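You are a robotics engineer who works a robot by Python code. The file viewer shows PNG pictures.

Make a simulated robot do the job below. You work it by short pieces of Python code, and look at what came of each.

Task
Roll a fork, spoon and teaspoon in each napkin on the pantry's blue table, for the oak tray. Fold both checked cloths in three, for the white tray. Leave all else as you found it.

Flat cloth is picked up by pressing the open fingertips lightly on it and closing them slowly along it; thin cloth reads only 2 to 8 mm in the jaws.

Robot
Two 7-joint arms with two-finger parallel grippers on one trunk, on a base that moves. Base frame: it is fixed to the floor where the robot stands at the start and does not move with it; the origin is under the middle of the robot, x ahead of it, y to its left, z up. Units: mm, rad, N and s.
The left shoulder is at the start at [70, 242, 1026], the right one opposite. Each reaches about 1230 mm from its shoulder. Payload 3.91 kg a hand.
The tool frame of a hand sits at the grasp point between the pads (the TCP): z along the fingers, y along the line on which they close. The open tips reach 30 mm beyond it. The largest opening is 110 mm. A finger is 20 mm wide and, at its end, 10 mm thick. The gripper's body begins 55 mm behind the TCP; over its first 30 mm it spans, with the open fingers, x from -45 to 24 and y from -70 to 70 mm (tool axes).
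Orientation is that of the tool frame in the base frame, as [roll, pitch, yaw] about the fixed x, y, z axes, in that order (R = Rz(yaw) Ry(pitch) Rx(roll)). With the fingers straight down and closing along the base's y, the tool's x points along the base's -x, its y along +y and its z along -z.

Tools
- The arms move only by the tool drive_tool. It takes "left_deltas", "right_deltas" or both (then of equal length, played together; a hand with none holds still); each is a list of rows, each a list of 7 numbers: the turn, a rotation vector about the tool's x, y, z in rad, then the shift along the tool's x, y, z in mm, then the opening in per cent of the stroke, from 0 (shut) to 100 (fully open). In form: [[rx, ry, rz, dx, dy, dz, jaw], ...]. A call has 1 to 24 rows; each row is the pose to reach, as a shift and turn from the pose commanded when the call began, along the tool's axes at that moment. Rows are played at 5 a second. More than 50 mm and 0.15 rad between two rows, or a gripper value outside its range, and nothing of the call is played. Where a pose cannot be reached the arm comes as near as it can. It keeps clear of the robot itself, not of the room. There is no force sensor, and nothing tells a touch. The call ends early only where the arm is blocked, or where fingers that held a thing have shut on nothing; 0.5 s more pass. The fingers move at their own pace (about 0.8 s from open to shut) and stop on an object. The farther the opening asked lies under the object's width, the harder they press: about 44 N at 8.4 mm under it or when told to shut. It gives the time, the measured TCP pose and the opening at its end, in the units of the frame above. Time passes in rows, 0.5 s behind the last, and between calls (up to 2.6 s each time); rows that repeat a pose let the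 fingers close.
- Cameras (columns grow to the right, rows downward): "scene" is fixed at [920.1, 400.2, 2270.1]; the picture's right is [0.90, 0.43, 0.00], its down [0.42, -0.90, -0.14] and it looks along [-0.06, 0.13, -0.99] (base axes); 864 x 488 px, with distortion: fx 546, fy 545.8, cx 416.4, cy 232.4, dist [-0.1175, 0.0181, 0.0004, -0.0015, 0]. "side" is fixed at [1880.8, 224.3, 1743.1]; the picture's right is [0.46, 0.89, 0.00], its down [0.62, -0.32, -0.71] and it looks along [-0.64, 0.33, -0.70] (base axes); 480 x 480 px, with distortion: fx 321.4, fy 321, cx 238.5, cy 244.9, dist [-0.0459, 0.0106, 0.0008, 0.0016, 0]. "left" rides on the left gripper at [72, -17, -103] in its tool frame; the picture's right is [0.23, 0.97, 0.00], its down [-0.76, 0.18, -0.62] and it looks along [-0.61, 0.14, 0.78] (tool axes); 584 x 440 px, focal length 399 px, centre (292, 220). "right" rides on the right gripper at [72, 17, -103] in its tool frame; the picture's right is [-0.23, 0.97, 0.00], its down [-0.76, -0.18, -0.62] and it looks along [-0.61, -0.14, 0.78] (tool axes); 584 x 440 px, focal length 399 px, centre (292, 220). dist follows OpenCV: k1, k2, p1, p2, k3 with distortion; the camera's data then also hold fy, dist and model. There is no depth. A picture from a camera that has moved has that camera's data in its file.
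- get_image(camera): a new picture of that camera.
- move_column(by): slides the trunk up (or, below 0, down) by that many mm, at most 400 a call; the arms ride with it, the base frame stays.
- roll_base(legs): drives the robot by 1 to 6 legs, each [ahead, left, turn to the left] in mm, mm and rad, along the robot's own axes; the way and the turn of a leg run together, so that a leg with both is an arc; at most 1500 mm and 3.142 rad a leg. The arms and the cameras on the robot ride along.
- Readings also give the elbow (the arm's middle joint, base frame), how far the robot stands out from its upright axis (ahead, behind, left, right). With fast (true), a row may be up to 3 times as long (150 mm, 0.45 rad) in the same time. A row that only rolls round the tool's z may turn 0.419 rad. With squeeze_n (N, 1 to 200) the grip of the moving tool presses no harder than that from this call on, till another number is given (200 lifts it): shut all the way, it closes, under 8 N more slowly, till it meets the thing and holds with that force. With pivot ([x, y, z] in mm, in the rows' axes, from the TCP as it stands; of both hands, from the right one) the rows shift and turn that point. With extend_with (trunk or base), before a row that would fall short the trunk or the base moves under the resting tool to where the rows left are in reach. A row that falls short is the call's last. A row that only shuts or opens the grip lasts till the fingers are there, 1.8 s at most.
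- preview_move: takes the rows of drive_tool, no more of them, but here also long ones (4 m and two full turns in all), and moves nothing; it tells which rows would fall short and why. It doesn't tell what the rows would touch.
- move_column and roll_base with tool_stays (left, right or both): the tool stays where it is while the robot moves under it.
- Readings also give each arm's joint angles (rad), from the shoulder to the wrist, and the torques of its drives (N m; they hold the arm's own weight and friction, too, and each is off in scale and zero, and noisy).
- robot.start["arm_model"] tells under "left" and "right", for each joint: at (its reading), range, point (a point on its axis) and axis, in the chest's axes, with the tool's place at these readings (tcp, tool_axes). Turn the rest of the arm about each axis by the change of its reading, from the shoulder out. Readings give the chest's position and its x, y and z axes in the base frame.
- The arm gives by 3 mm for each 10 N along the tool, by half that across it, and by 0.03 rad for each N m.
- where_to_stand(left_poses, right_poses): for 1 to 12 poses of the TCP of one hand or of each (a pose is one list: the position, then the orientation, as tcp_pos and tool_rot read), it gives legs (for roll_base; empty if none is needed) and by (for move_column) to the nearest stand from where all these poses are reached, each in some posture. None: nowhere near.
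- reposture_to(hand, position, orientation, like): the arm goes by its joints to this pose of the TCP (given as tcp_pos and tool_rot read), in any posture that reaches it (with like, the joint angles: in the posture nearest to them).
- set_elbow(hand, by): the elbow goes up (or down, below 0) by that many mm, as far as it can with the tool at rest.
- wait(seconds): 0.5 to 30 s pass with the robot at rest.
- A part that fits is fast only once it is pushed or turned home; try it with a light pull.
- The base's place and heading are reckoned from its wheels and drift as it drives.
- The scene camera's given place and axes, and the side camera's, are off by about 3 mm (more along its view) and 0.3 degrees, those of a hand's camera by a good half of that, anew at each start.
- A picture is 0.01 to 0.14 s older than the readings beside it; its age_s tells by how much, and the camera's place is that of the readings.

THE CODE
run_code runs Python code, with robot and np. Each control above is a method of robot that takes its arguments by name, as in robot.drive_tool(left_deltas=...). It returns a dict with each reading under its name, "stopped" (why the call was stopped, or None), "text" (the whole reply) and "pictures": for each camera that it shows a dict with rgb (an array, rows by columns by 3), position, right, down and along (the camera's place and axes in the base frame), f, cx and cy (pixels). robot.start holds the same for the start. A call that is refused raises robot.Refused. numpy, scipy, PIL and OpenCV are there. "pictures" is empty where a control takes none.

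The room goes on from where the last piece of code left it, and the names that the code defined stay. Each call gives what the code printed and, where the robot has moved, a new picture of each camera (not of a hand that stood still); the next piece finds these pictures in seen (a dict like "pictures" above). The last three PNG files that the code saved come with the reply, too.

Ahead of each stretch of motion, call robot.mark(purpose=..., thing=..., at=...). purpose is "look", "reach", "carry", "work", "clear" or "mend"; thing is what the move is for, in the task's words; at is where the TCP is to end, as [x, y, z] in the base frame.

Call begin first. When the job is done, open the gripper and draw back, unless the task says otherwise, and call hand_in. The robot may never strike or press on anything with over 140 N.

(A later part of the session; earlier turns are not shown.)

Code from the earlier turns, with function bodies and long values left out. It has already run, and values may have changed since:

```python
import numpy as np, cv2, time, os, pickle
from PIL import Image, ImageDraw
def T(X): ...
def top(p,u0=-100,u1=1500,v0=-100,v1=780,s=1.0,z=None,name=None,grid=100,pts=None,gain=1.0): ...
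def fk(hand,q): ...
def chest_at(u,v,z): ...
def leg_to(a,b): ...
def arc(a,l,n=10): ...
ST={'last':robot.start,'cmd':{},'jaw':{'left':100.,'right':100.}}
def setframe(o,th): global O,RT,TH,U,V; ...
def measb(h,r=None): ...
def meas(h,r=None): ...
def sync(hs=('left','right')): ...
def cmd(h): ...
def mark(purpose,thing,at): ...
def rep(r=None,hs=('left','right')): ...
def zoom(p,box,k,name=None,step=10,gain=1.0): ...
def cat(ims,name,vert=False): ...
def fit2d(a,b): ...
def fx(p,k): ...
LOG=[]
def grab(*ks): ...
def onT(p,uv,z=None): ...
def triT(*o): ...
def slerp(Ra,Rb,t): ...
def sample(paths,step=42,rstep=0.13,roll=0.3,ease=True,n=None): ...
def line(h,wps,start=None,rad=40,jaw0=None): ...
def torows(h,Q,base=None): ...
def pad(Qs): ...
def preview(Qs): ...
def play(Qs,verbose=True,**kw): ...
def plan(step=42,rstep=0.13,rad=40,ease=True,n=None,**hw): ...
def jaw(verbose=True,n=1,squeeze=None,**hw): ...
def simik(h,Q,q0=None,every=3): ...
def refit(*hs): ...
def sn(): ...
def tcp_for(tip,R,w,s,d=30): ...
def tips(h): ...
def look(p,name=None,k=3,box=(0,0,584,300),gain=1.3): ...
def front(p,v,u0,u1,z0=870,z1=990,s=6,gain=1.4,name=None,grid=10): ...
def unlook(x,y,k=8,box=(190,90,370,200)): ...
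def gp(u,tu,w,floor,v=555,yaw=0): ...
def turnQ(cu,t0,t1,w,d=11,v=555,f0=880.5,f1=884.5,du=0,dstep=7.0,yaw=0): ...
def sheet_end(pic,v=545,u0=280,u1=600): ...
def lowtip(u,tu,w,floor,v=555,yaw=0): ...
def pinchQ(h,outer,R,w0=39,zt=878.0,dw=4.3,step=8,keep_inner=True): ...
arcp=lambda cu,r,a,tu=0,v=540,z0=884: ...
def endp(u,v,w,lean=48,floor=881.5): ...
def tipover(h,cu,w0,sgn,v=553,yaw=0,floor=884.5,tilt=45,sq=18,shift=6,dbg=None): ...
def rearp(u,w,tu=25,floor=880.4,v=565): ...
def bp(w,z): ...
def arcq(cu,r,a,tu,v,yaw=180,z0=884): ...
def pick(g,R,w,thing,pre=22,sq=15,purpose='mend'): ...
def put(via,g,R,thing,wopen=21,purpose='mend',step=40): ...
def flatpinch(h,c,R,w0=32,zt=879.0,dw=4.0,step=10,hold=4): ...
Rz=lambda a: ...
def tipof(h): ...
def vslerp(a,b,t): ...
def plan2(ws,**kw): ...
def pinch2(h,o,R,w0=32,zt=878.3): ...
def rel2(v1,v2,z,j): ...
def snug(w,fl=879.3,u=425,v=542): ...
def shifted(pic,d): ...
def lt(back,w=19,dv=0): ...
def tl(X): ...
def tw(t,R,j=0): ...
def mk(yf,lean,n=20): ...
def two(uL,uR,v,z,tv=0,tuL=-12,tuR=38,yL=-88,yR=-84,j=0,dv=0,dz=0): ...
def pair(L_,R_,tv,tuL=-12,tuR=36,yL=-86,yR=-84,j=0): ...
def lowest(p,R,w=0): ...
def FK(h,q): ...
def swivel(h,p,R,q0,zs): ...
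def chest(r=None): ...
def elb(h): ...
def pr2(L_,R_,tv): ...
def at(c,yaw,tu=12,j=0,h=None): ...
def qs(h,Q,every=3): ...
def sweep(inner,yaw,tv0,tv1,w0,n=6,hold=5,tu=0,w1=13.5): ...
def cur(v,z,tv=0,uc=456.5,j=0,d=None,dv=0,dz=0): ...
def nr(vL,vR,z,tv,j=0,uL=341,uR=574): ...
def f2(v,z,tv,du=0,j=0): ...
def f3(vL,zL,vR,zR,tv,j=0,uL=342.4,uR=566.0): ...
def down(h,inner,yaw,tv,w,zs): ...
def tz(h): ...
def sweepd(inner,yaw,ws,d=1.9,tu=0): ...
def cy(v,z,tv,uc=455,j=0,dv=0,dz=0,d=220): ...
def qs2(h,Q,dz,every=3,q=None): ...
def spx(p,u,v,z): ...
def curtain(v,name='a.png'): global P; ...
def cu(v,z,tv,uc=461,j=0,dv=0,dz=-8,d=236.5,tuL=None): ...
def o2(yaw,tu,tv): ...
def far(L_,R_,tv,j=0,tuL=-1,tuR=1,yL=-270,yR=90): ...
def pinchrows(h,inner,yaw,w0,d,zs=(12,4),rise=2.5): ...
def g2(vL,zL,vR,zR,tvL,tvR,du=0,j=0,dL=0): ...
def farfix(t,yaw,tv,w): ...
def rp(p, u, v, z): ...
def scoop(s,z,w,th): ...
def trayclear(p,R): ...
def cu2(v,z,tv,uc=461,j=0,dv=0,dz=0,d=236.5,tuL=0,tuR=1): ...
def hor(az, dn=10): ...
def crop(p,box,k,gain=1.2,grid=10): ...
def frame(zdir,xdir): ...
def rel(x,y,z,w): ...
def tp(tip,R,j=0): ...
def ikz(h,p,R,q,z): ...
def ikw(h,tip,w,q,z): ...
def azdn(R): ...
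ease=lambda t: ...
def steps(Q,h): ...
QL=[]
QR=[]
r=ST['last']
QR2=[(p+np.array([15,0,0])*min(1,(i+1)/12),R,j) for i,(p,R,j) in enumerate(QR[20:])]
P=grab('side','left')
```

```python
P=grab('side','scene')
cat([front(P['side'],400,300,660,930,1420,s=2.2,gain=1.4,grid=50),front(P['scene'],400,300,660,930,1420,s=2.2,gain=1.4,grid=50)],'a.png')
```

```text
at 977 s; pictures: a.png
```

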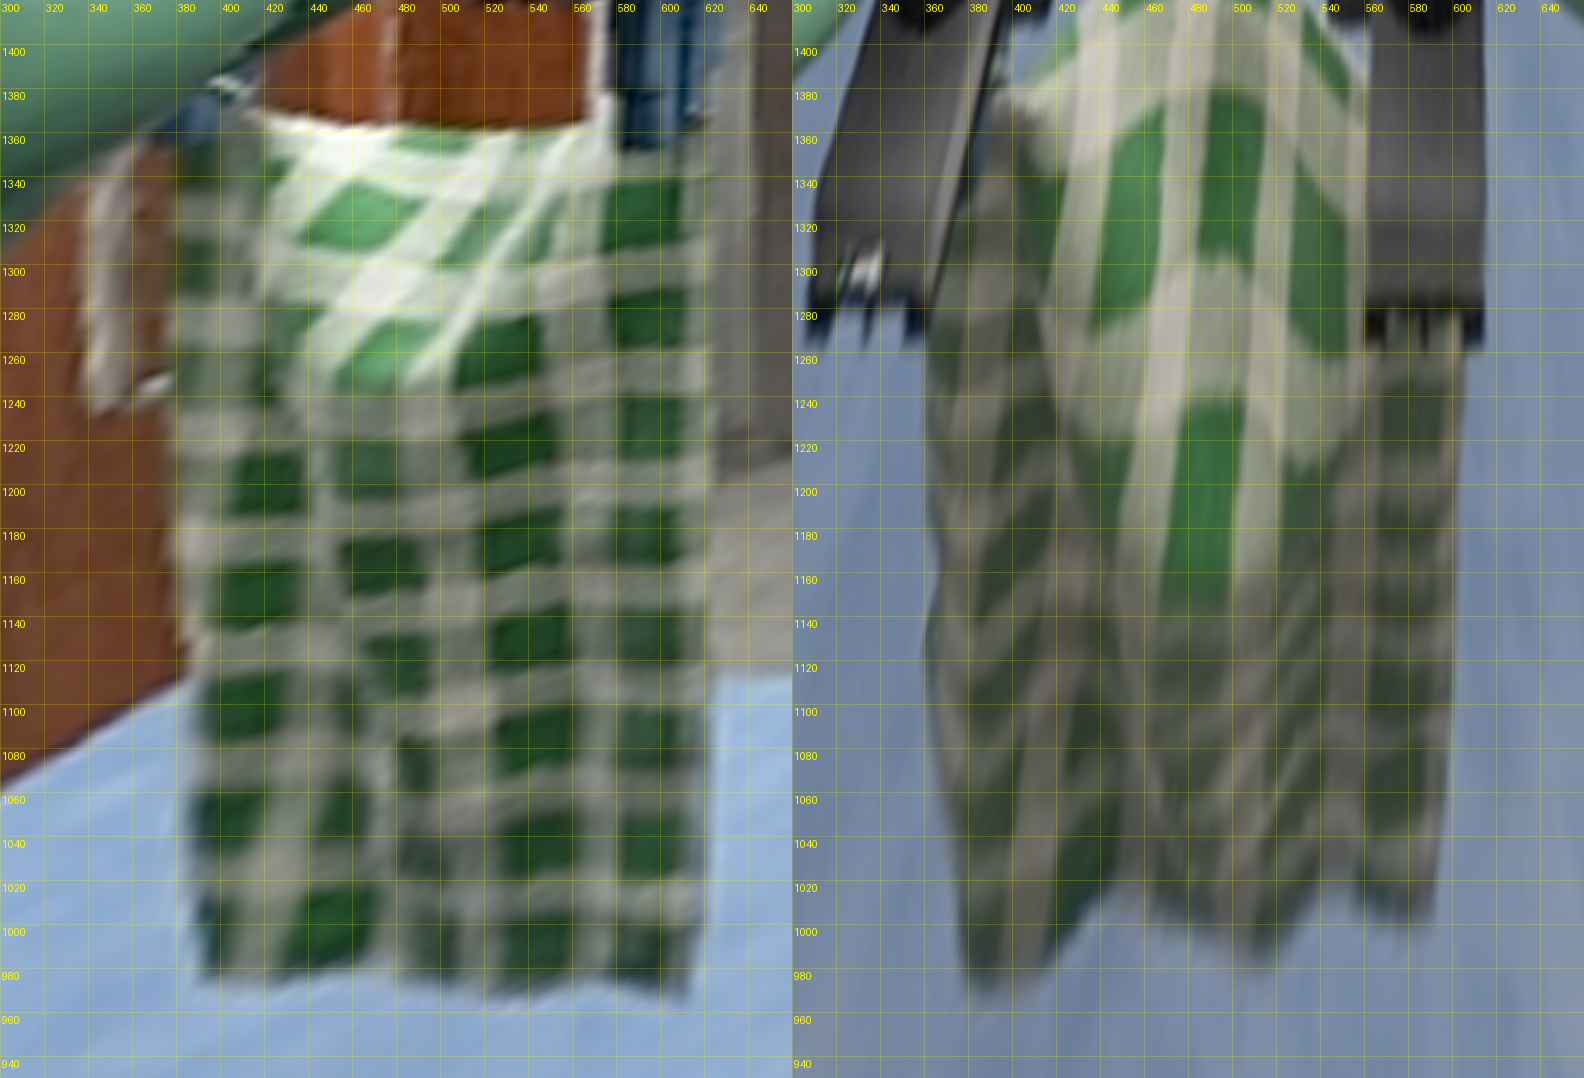

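View /workdir/runs/start0/a.png

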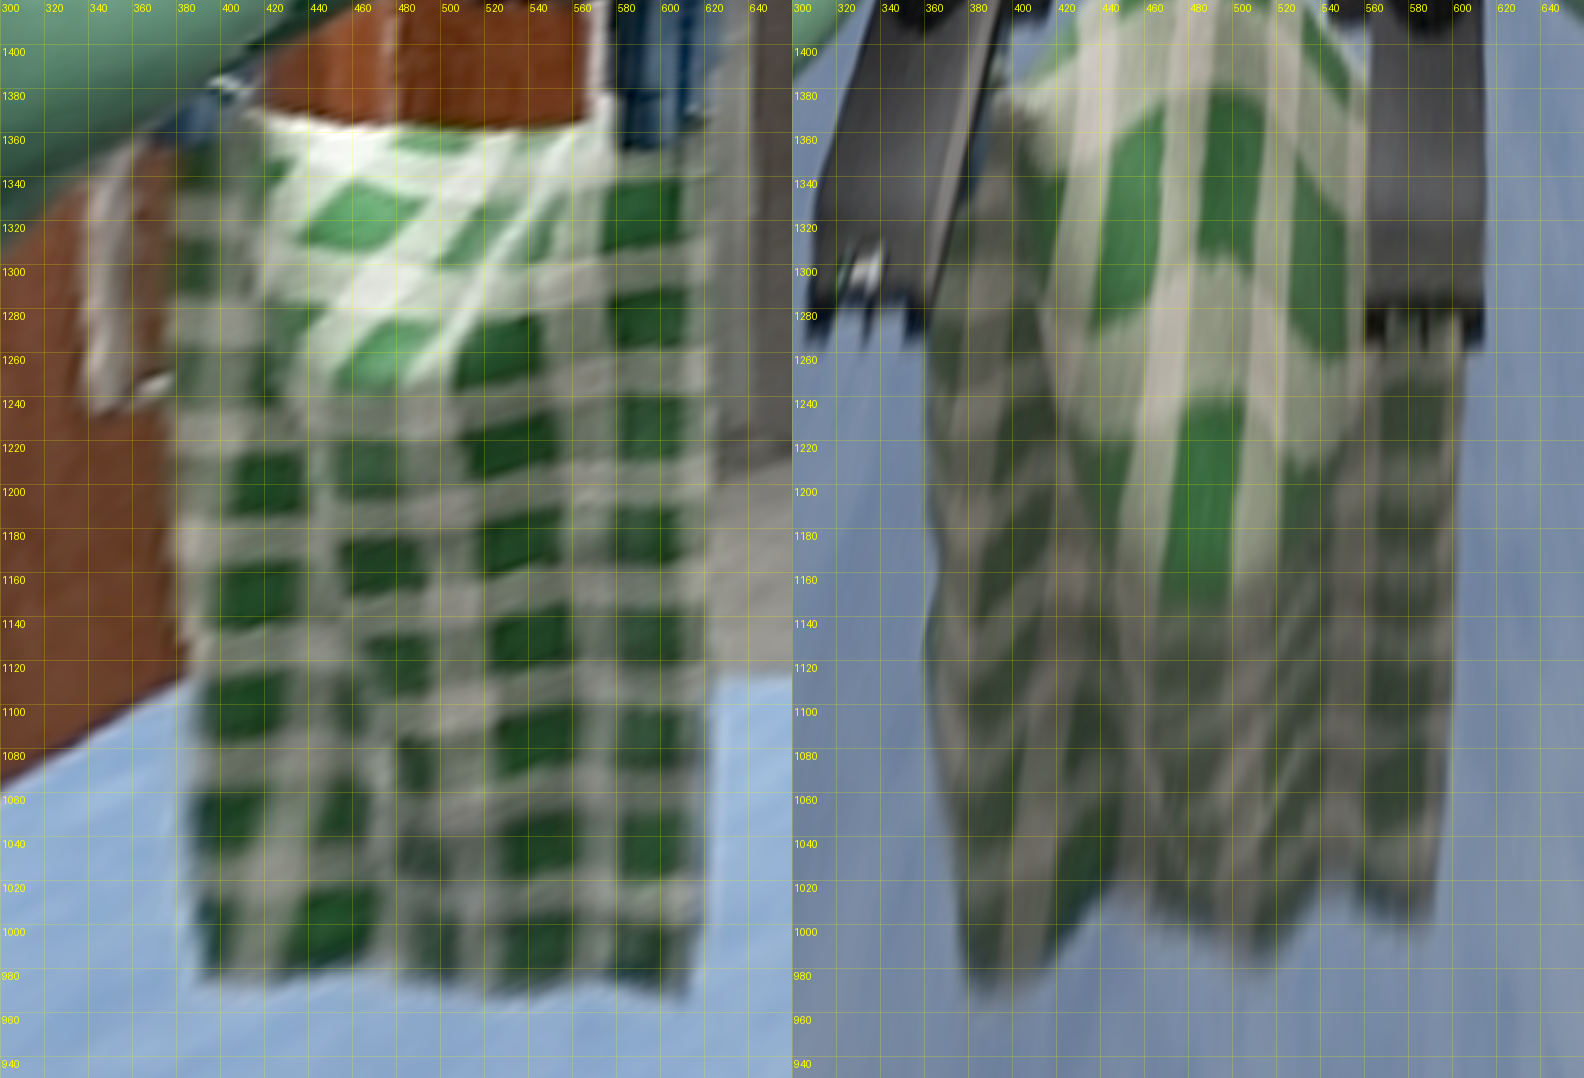

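```python
def cg(v,z,tv,uL=345,uR=579,j=0,dv=0,dz=0,tuL=0,tuR=1): return far((uL,v,z),(uR,v+dv,z+dz),tv,j=j,yL=-90,yR=90,tuL=tuL,tuR=tuR)
a,b=cg(345,1335,0)
Qs=plan(step=14,left=[a],right=[b]); print(len(Qs['left']))
play(Qs)
def curt(v,name='a.png',z0=900,z1=1400):
    global P
    P=grab('scene','side','left','right')
    a=front(P['side'],v,280,660,z0,z1,s=2,gain=1.4,grid=50)
    c=top(P['scene'],270,660,v-70,v+250,s=2,z=950,grid=50,gain=1.3)
    l=look(P['left'],k=2,box=(190,0,390,280)); r=look(P['right'],k=2,box=(190,0,390,280))
    cat([a,cat([c,cat([l,r],None)],None,vert=True)],name)
curt(345)
```

```text
6
t 978.5 stopped None chest [ 652.52 -312.   1490.4 ]
  left [ 346.4   345.77 1365.3 ] grip 2.1 off [1.4  0.77 0.3 ] 0.005 q [ 1.74  1.11 -1.63  2.08 -1.46  1.61  2.56] elb [ -46.   29. 1535.]
  right [ 581.42  345.06 1365.3 ] grip 1.8 off [1.9  0.06 0.3 ] 0.005 q [ 2.22  0.23 -2.17  1.88  2.13 -1.02 -0.29] elb [1004.  176. 1796.]
at 981 s; pictures: scene, right, left, side, a.png
```

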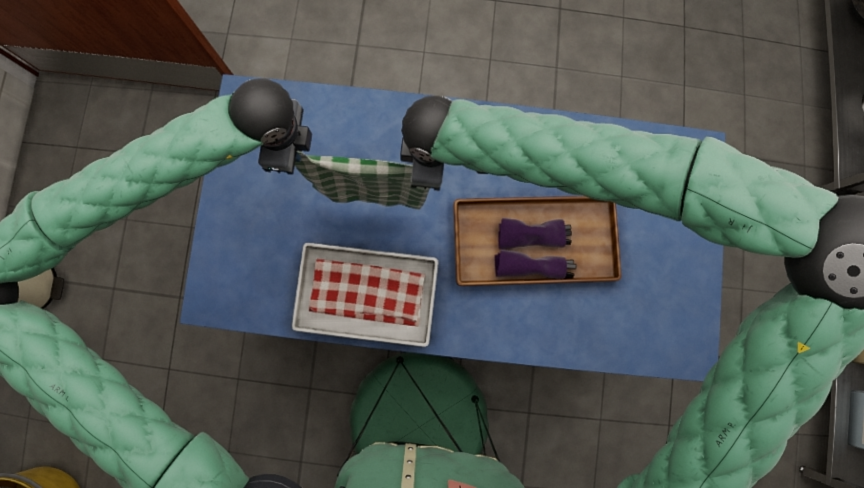

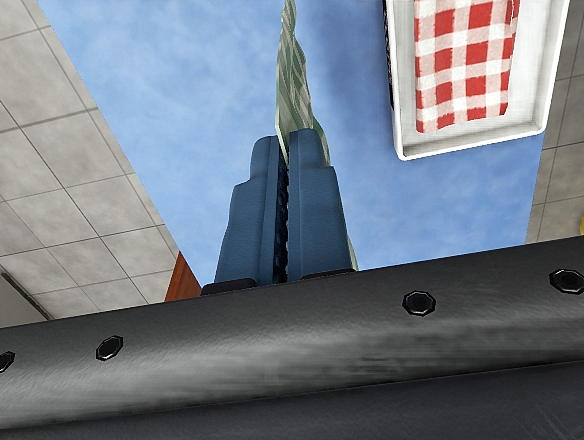

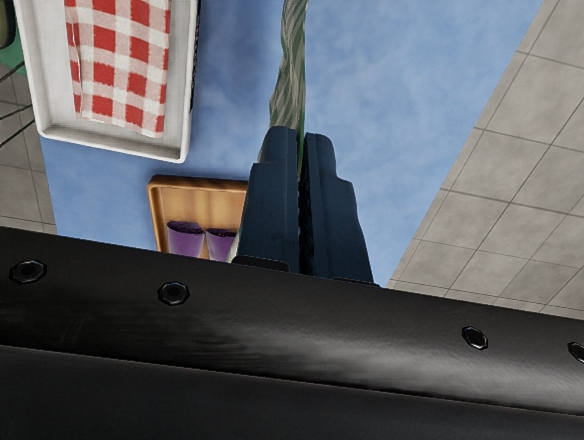

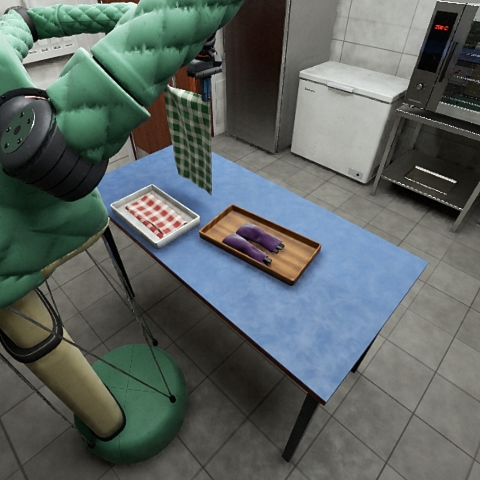

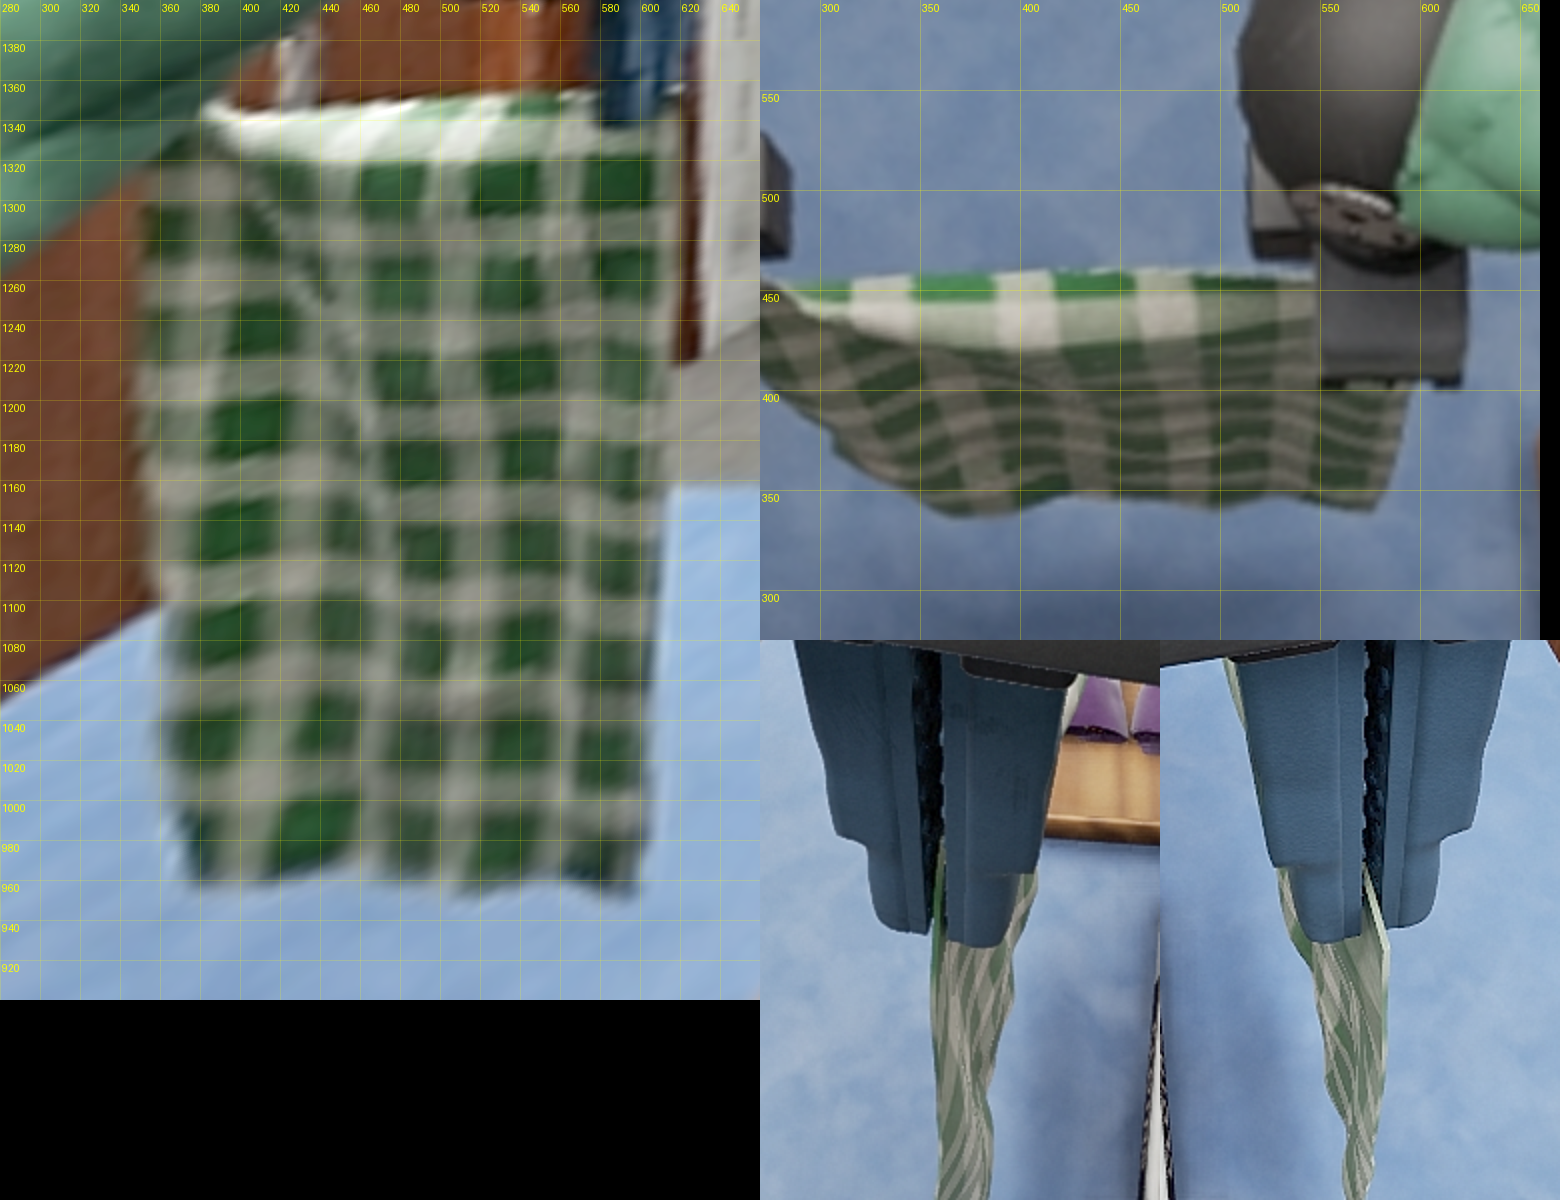

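```python
print(o2(-90,10,0)[:,2].round(2), o2(90,-4,0)[:,2].round(2))
a,b=cg(335,1328,0,uL=341,uR=579,tuL=12,tuR=-4)
Qs=plan(step=6,rstep=0.06,left=[a],right=[b]); print(len(Qs['left']))
play(Qs)
curt(335)
```

```text
[-0.17 -0.   -0.98] [ 0.07  0.   -1.  ]
5
t 982.8 stopped None chest [ 652.92 -311.19 1490.8 ]
  left [ 347.73  335.03 1357.2 ] grip 2.1 off [ 0.49  0.03 -0.14] 0.004 q [ 1.78  1.06 -1.7   2.12 -1.56  1.75  2.64] elb [ -30.   52. 1549.]
  right [ 578.41  335.29 1358.3 ] grip 1.8 off [1.51 0.29 0.37] 0.010 q [ 2.24  0.18 -2.2   1.89  2.13 -1.05 -0.25] elb [ 977.  173. 1808.]
at 983 s; pictures: scene, right, left, side, a.png
```

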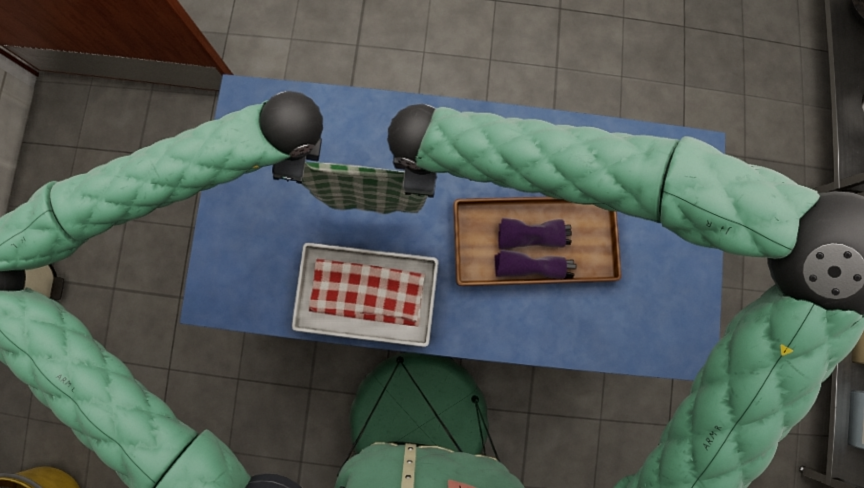

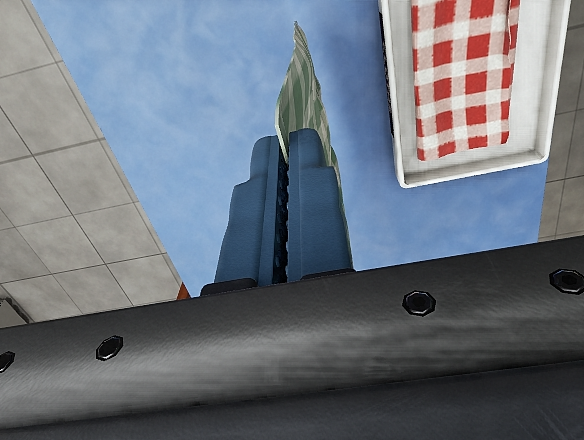

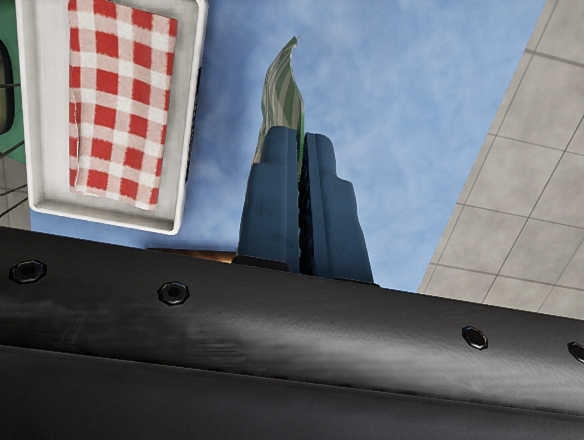

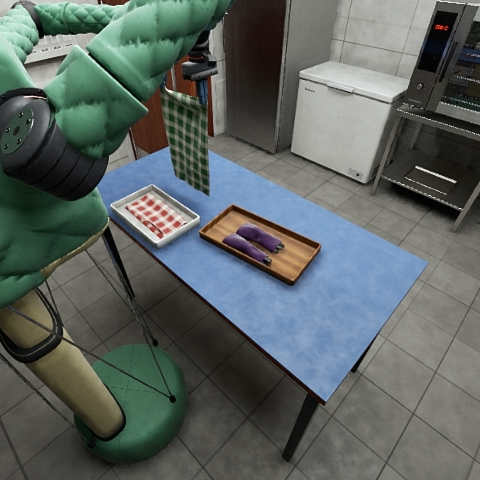

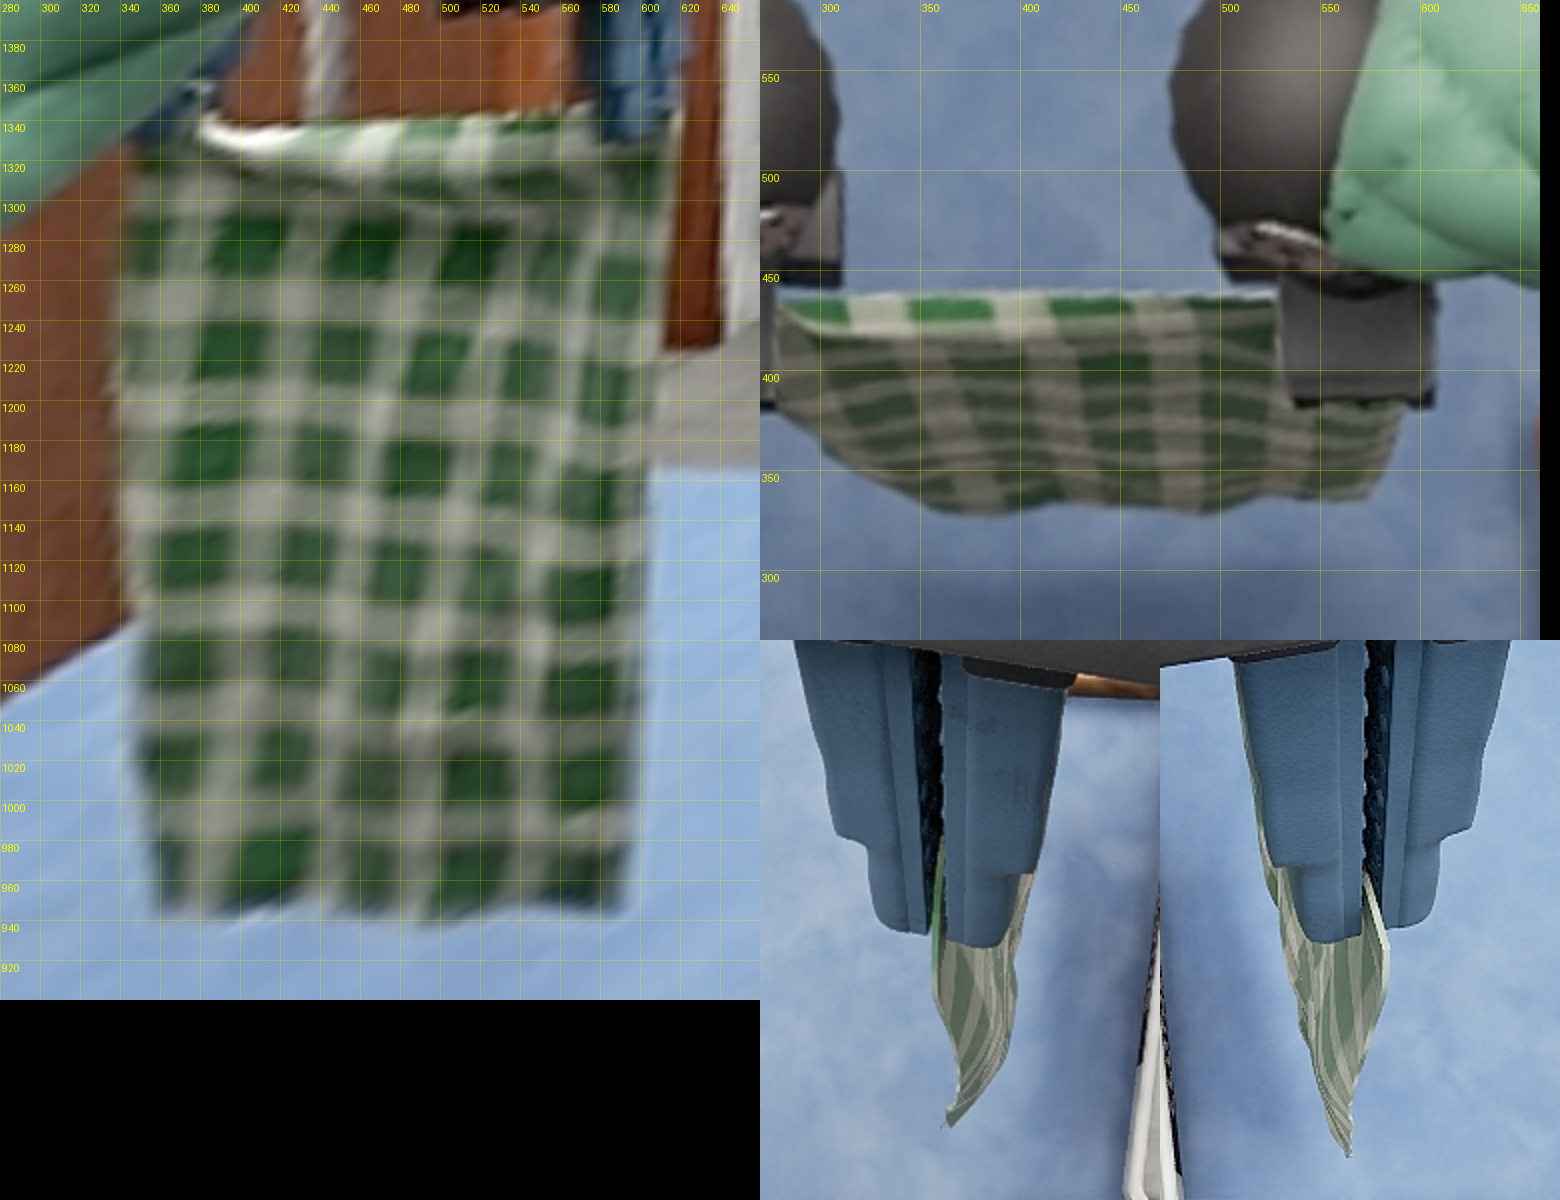

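```python
ims=[]
for i in range(200,212):
    L=LOG[i]
    print(i,[(k,T(p['position']).round().tolist()) for k,p in L.items() if k in('left','right')], list(L.keys()))
    if 'scene' in L and 203<=i<=209: ims.append(top(L['scene'],280,660,0,360,1.6,z=884,grid=50,gain=1.2))
cat([cat(ims[:3],None),cat(ims[3:6],None)],'a.png',vert=True)
```

```text
200 [('left', [411.0, 297.0, 1459.0]), ('right', [653.0, 264.0, 1454.0])] ['scene', 'side', 'left', 'right']
201 [('left', [365.0, 298.0, 1474.0]), ('right', [652.0, 264.0, 1453.0])] ['scene', 'side', 'left', 'right']
202 [('left', [449.0, 296.0, 1433.0]), ('right', [653.0, 264.0, 1453.0])] ['scene', 'side', 'left', 'right']
203 [('left', [449.0, 114.0, 1091.0]), ('right', [655.0, 93.0, 1118.0])] ['scene', 'side', 'left', 'right']
204 [('left', [450.0, 82.0, 1056.0]), ('right', [654.0, 71.0, 1088.0])] ['scene', 'side', 'left', 'right']
205 [('left', [452.0, 221.0, 988.0]), ('right', [657.0, 199.0, 1023.0])] ['scene', 'side', 'left', 'right']
206 [('left', [428.0, 318.0, 1039.0]), ('right', [661.0, 280.0, 1040.0])] ['scene', 'left', 'right']
207 [('left', [435.0, 313.0, 1014.0]), ('right', [661.0, 272.0, 1016.0])] ['scene', 'left', 'right']
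208 [('left', [426.0, 87.0, 1033.0]), ('right', [653.0, 43.0, 1021.0])] ['scene', 'side', 'left', 'right']
209 [('left', [425.0, 89.0, 1030.0]), ('right', [653.0, 61.0, 1028.0])] ['scene', 'left', 'right']
210 [('left', [425.0, 89.0, 1030.0]), ('right', [653.0, 61.0, 1028.0])] ['scene', 'side', 'left', 'right']
211 [('left', [425.0, 89.0, 1073.0]), ('right', [653.0, 61.0, 1075.0])] ['scene', 'left', 'right']
at 983 s; pictures: a.png
```

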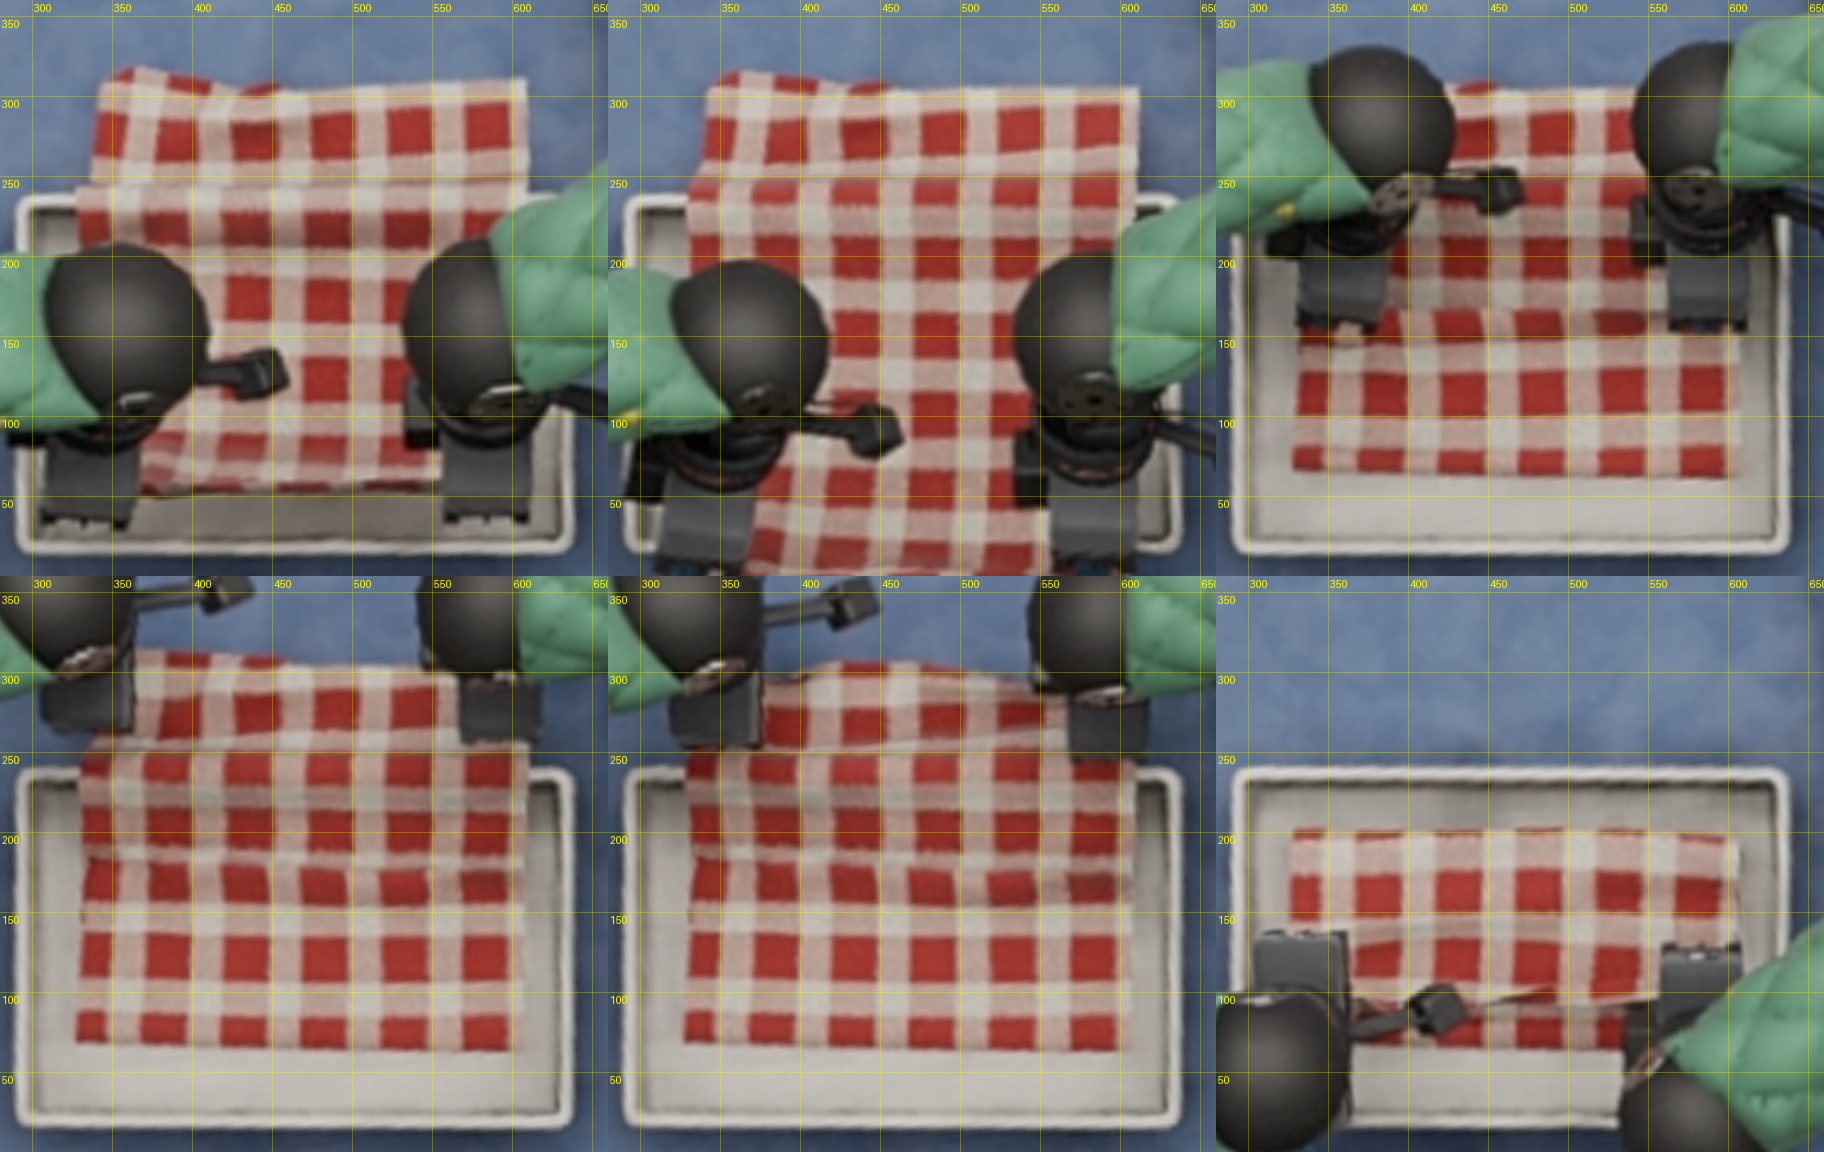

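View /workdir/runs/start0/a.png

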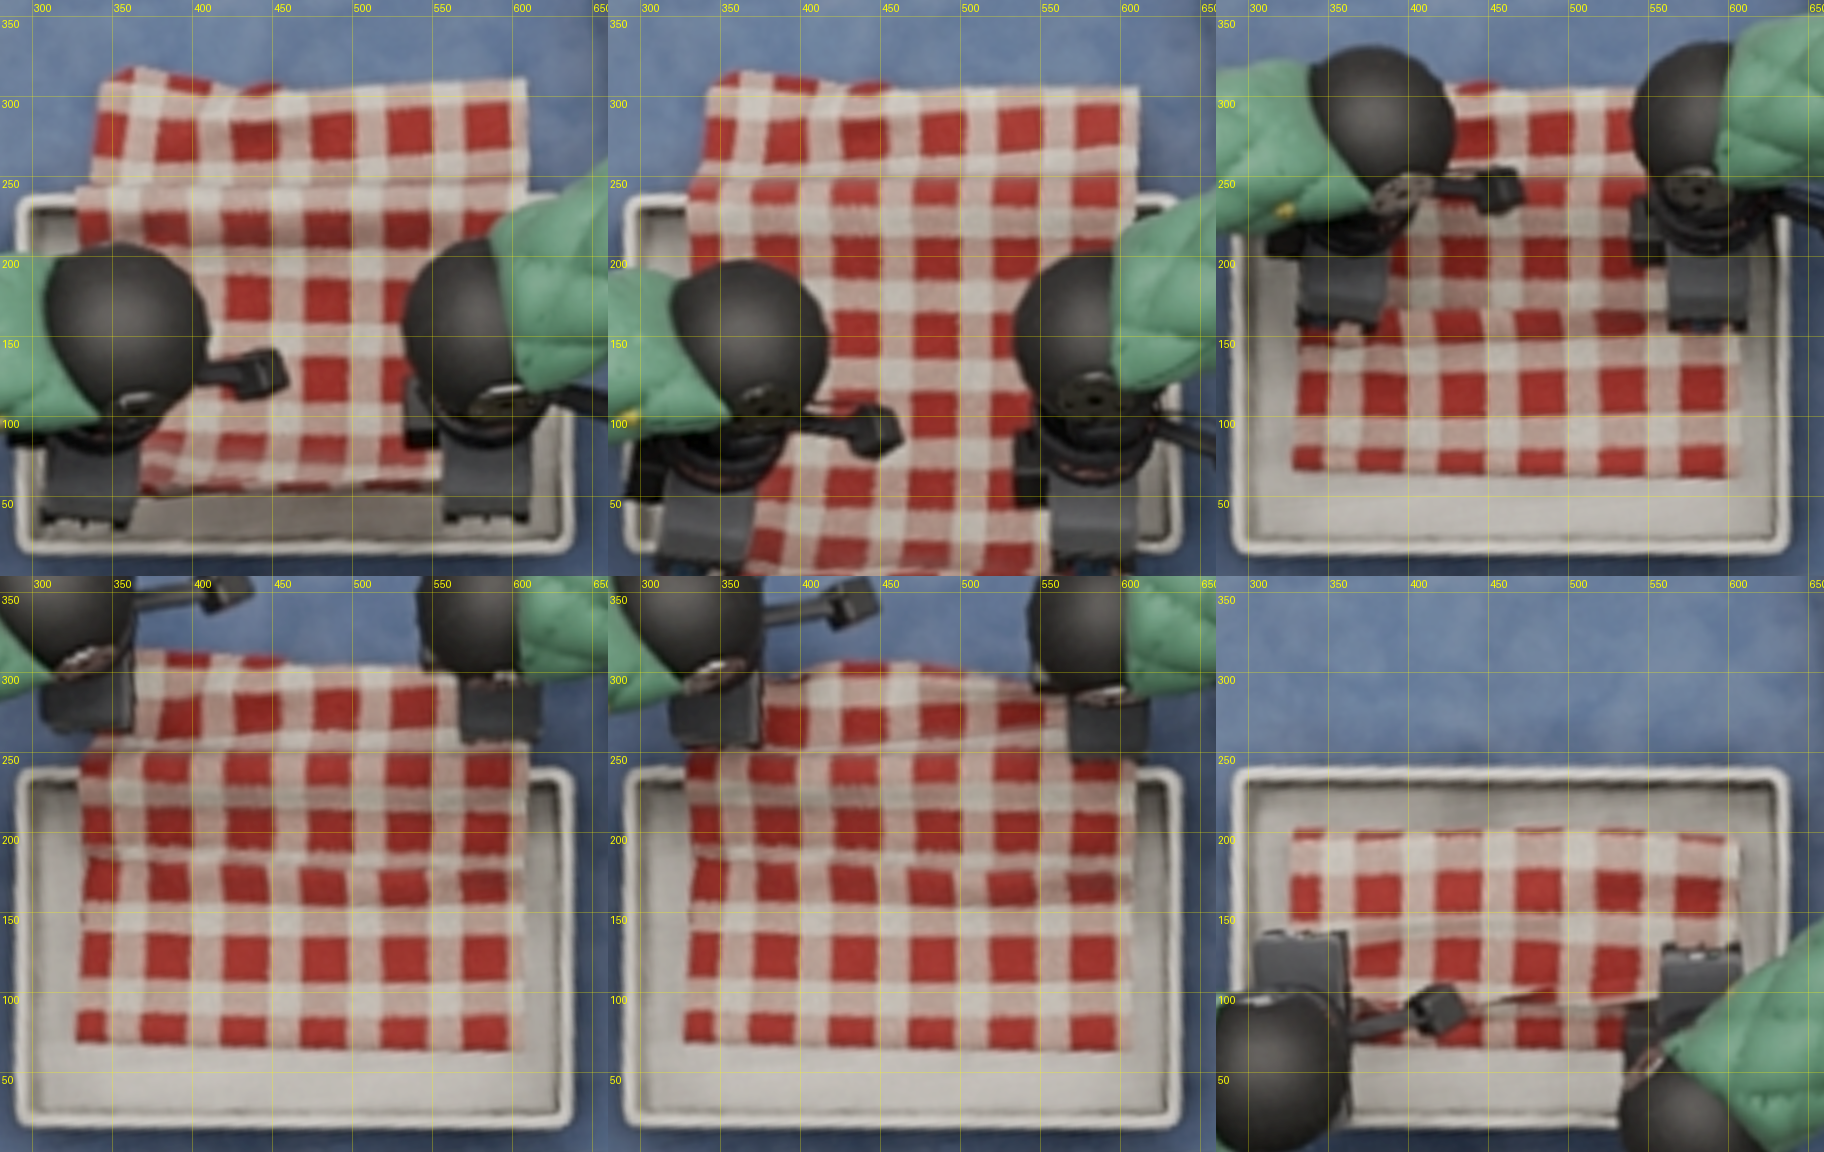

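```python
def cg(v,z,tv,dirv=(0,1),off=9,uL=343,uR=580,j=0,tuL=12,tuR=-3):
    d=np.array(dirv,float); d=d/np.linalg.norm(d)*off/2
    return far((uL,v-d[0],z-d[1]),(uR,v+d[0],z+d[1]),tv,j=j,yL=-90,yR=90,tuL=tuL,tuR=tuR)
a,b=cg(312,1300,2)
Qs=plan(step=12,left=[a],right=[b]); print(len(Qs['left']))
mark('carry','green checked cloth',(462,45,1025))
play(Qs)
def curt(v,name='a.png',z0=860,z1=1360,zt=910):
    global P
    P=grab('scene','side','left','right')
    a=front(P['side'],v,280,660,z0,z1,s=2,gain=1.4,grid=50)
    c=top(P['scene'],270,660,v-120,v+200,s=2,z=zt,grid=50,gain=1.3)
    l=look(P['left'],k=2,box=(190,0,390,280)); r=look(P['right'],k=2,box=(190,0,390,280))
    cat([a,cat([c,cat([l,r],None)],None,vert=True)],name)
curt(312)
```

```text
5
t 984.8 stopped None chest [ 652.43 -311.65 1490.4 ]
  left [ 349.73  313.25 1324.7 ] grip 2.1 off [ 0.49  0.22 -0.13] 0.005 q [ 1.74  1.07 -1.71  2.16 -1.57  1.73  2.66] elb [ -35.   47. 1534.]
  right [ 578.77  312.53 1334.9 ] grip 1.8 off [ 0.34 -0.52  0.46] 0.005 q [ 2.22  0.18 -2.2   1.93  2.13 -1.03 -0.23] elb [ 978.  180. 1798.]
at 986 s; pictures: scene, right, left, side, a.png
```

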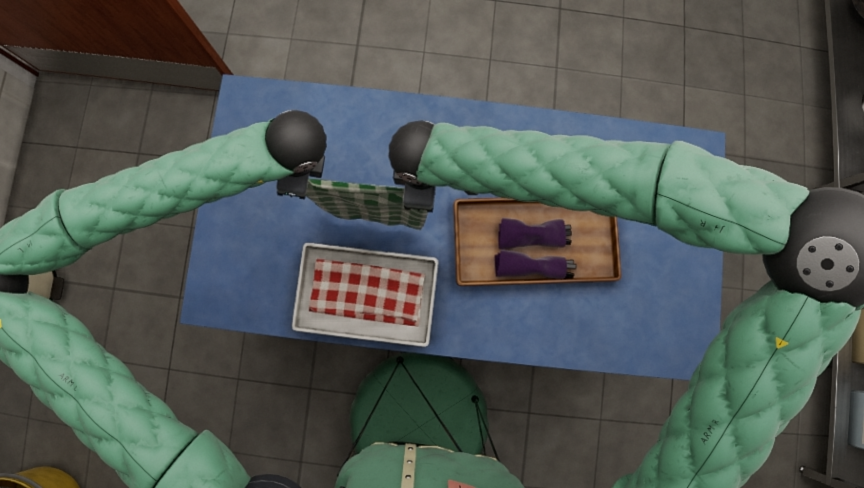

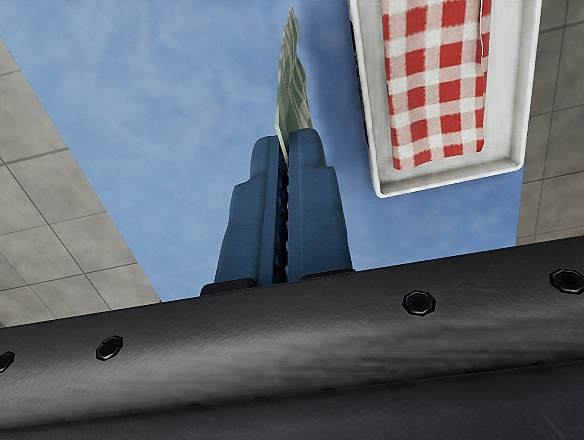

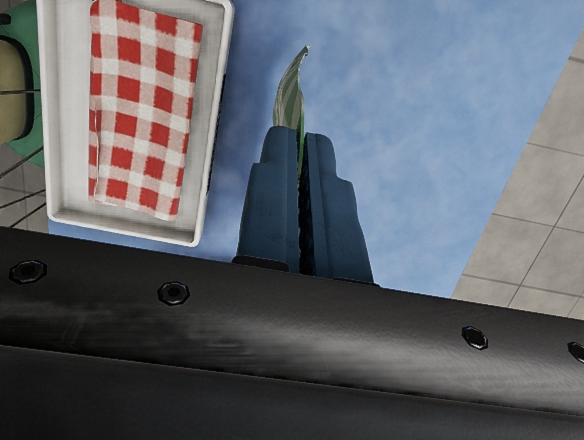

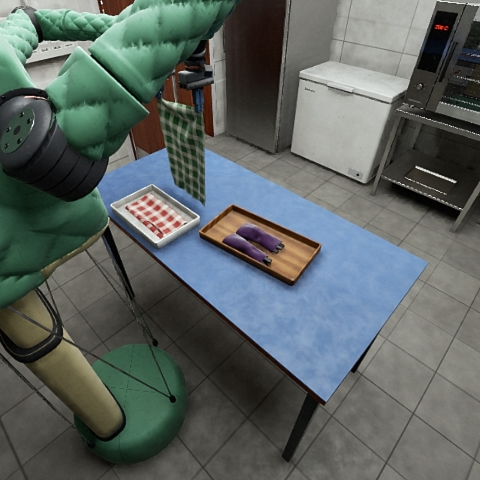

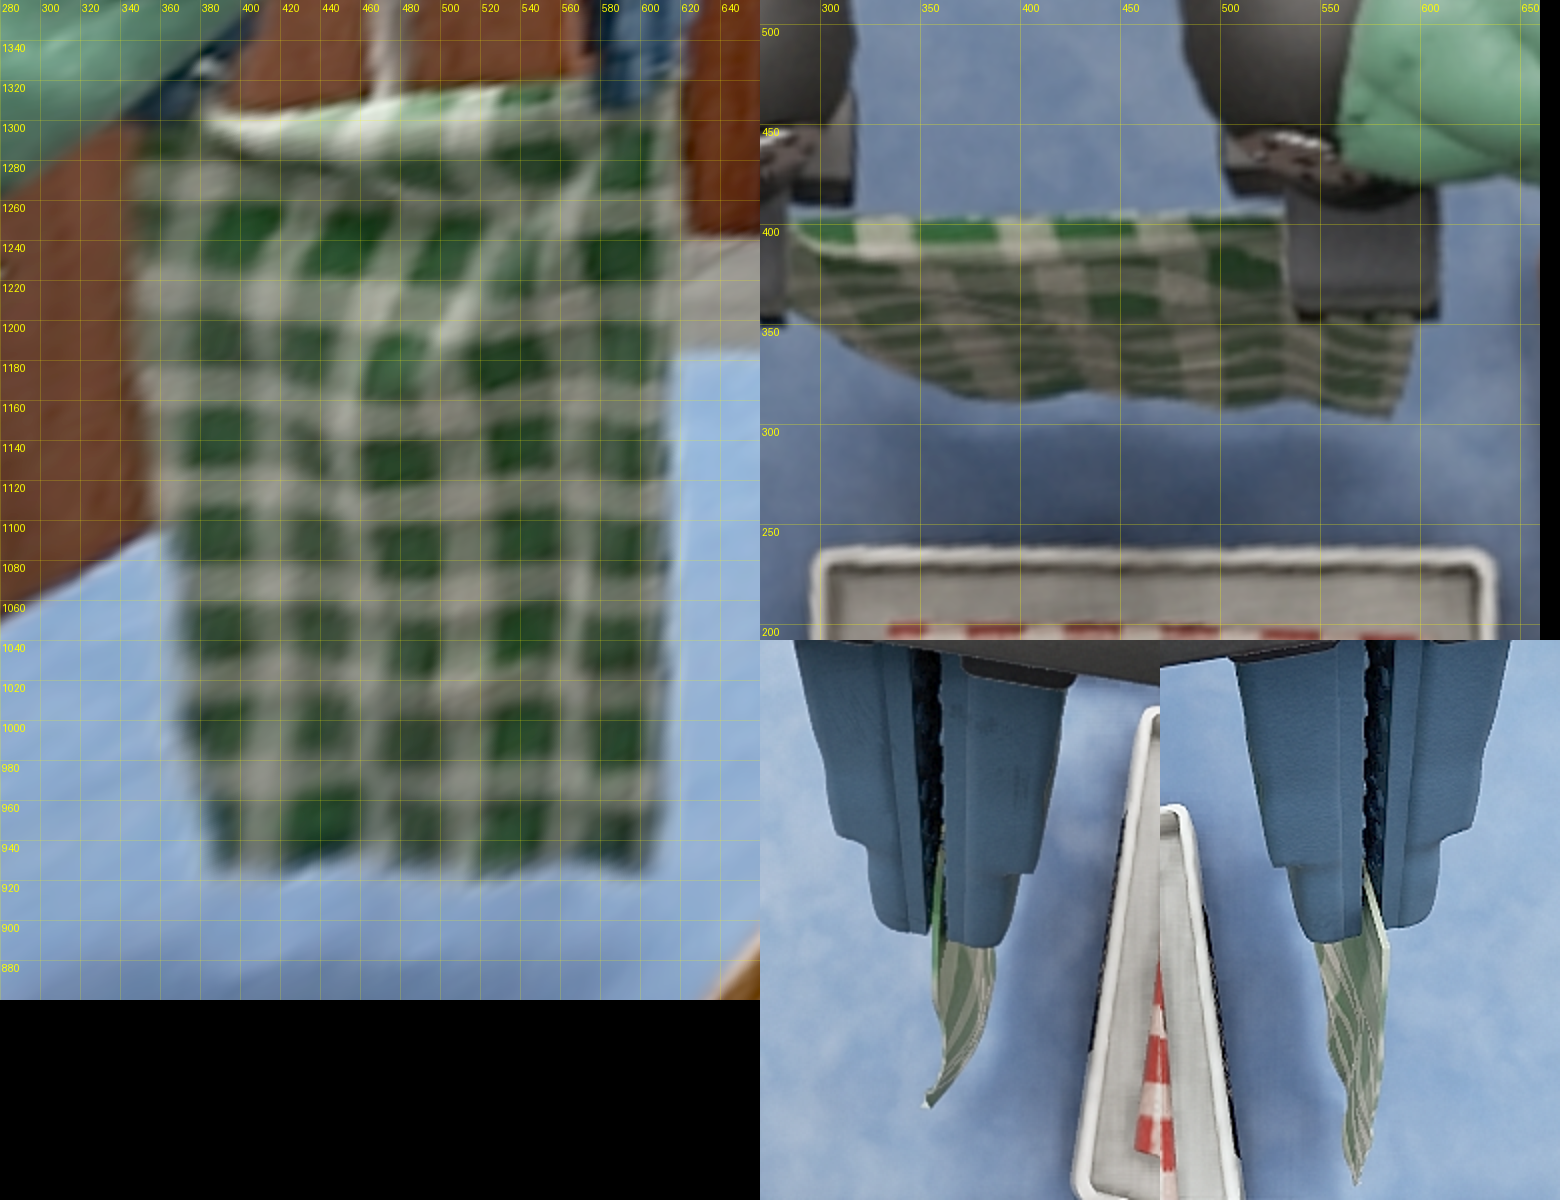

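```python
keys=[(301,1262,2),(265,1243,2),(215,1210,3),(150,1180,10),(90,1152,17),(36,1106,24)]
wl=[];wr=[]
for v,z,tv in keys:
    a,b=cg(v,z,tv,dirv=(min(0,v-231)*1.15,z-920),off=7); wl.append(a); wr.append(b)
Qs=plan(step=24,rad=20,left=wl,right=wr); print(len(Qs['left']))
qs('left',Qs['left'],3); qs('right',Qs['right'],3)
r=preview(Qs)
```

```text
16
left 0 [ 343.  309. 1285.] [ 1.74  1.07 -1.75  2.15 -1.59  1.7   2.66] 0.0 0.0 [ -36.   54. 1533.]
left 3 [ 343.  265. 1239.] [ 1.72  1.11 -1.82  2.25 -1.65  1.64  2.72] 0.0 0.0 [ -48.   37. 1522.]
left 6 [ 343.  206. 1203.] [ 1.68  1.15 -1.87  2.35 -1.69  1.62  2.78] 0.0 0.0 [ -60.   17. 1507.]
left 9 [ 343.  143. 1173.] [ 1.63  1.18 -1.9   2.41 -1.65  1.63  2.81] 0.0 0.0 [ -66.    5. 1492.]
left 12 [ 343.   82. 1140.] [ 1.55  1.19 -1.94  2.46 -1.63  1.62  2.83] 0.0 0.0 [ -70.   -3. 1473.]
left 15 [ 343.   39. 1104.] [ 1.46  1.19 -1.97  2.46 -1.65  1.61  2.84] 0.0 0.0 [ -70.   -6. 1450.]
right 0 [ 580.  309. 1294.] [ 2.17  0.19 -2.18  1.91  2.08 -1.04 -0.21] 0.0 0.0 [ 980.  201. 1774.]
right 3 [ 580.  265. 1246.] [ 2.07  0.21 -2.14  2.01  1.93 -1.04 -0.05] 0.0 0.0 [ 990.  224. 1730.]
right 6 [ 580.  206. 1209.] [ 1.99  0.22 -2.1   2.1   1.83 -1.05  0.09] 0.0 0.0 [ 995.  241. 1689.]
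right 9 [ 580.  141. 1179.] [ 1.88  0.23 -2.05  2.16  1.83 -1.08  0.15] 0.0 0.0 [1002.  259. 1634.]
right 12 [ 580.   78. 1146.] [ 1.75  0.23 -2.03  2.2   1.82 -1.09  0.19] 0.0 0.0 [1003.  272. 1570.]
right 15 [ 580.   33. 1108.] [ 1.63  0.23 -2.03  2.21  1.79 -1.1   0.22] 0.0 0.0 [1003.  278. 1503.]
every row is in reach
at 986 s; pictures: scene, side
```

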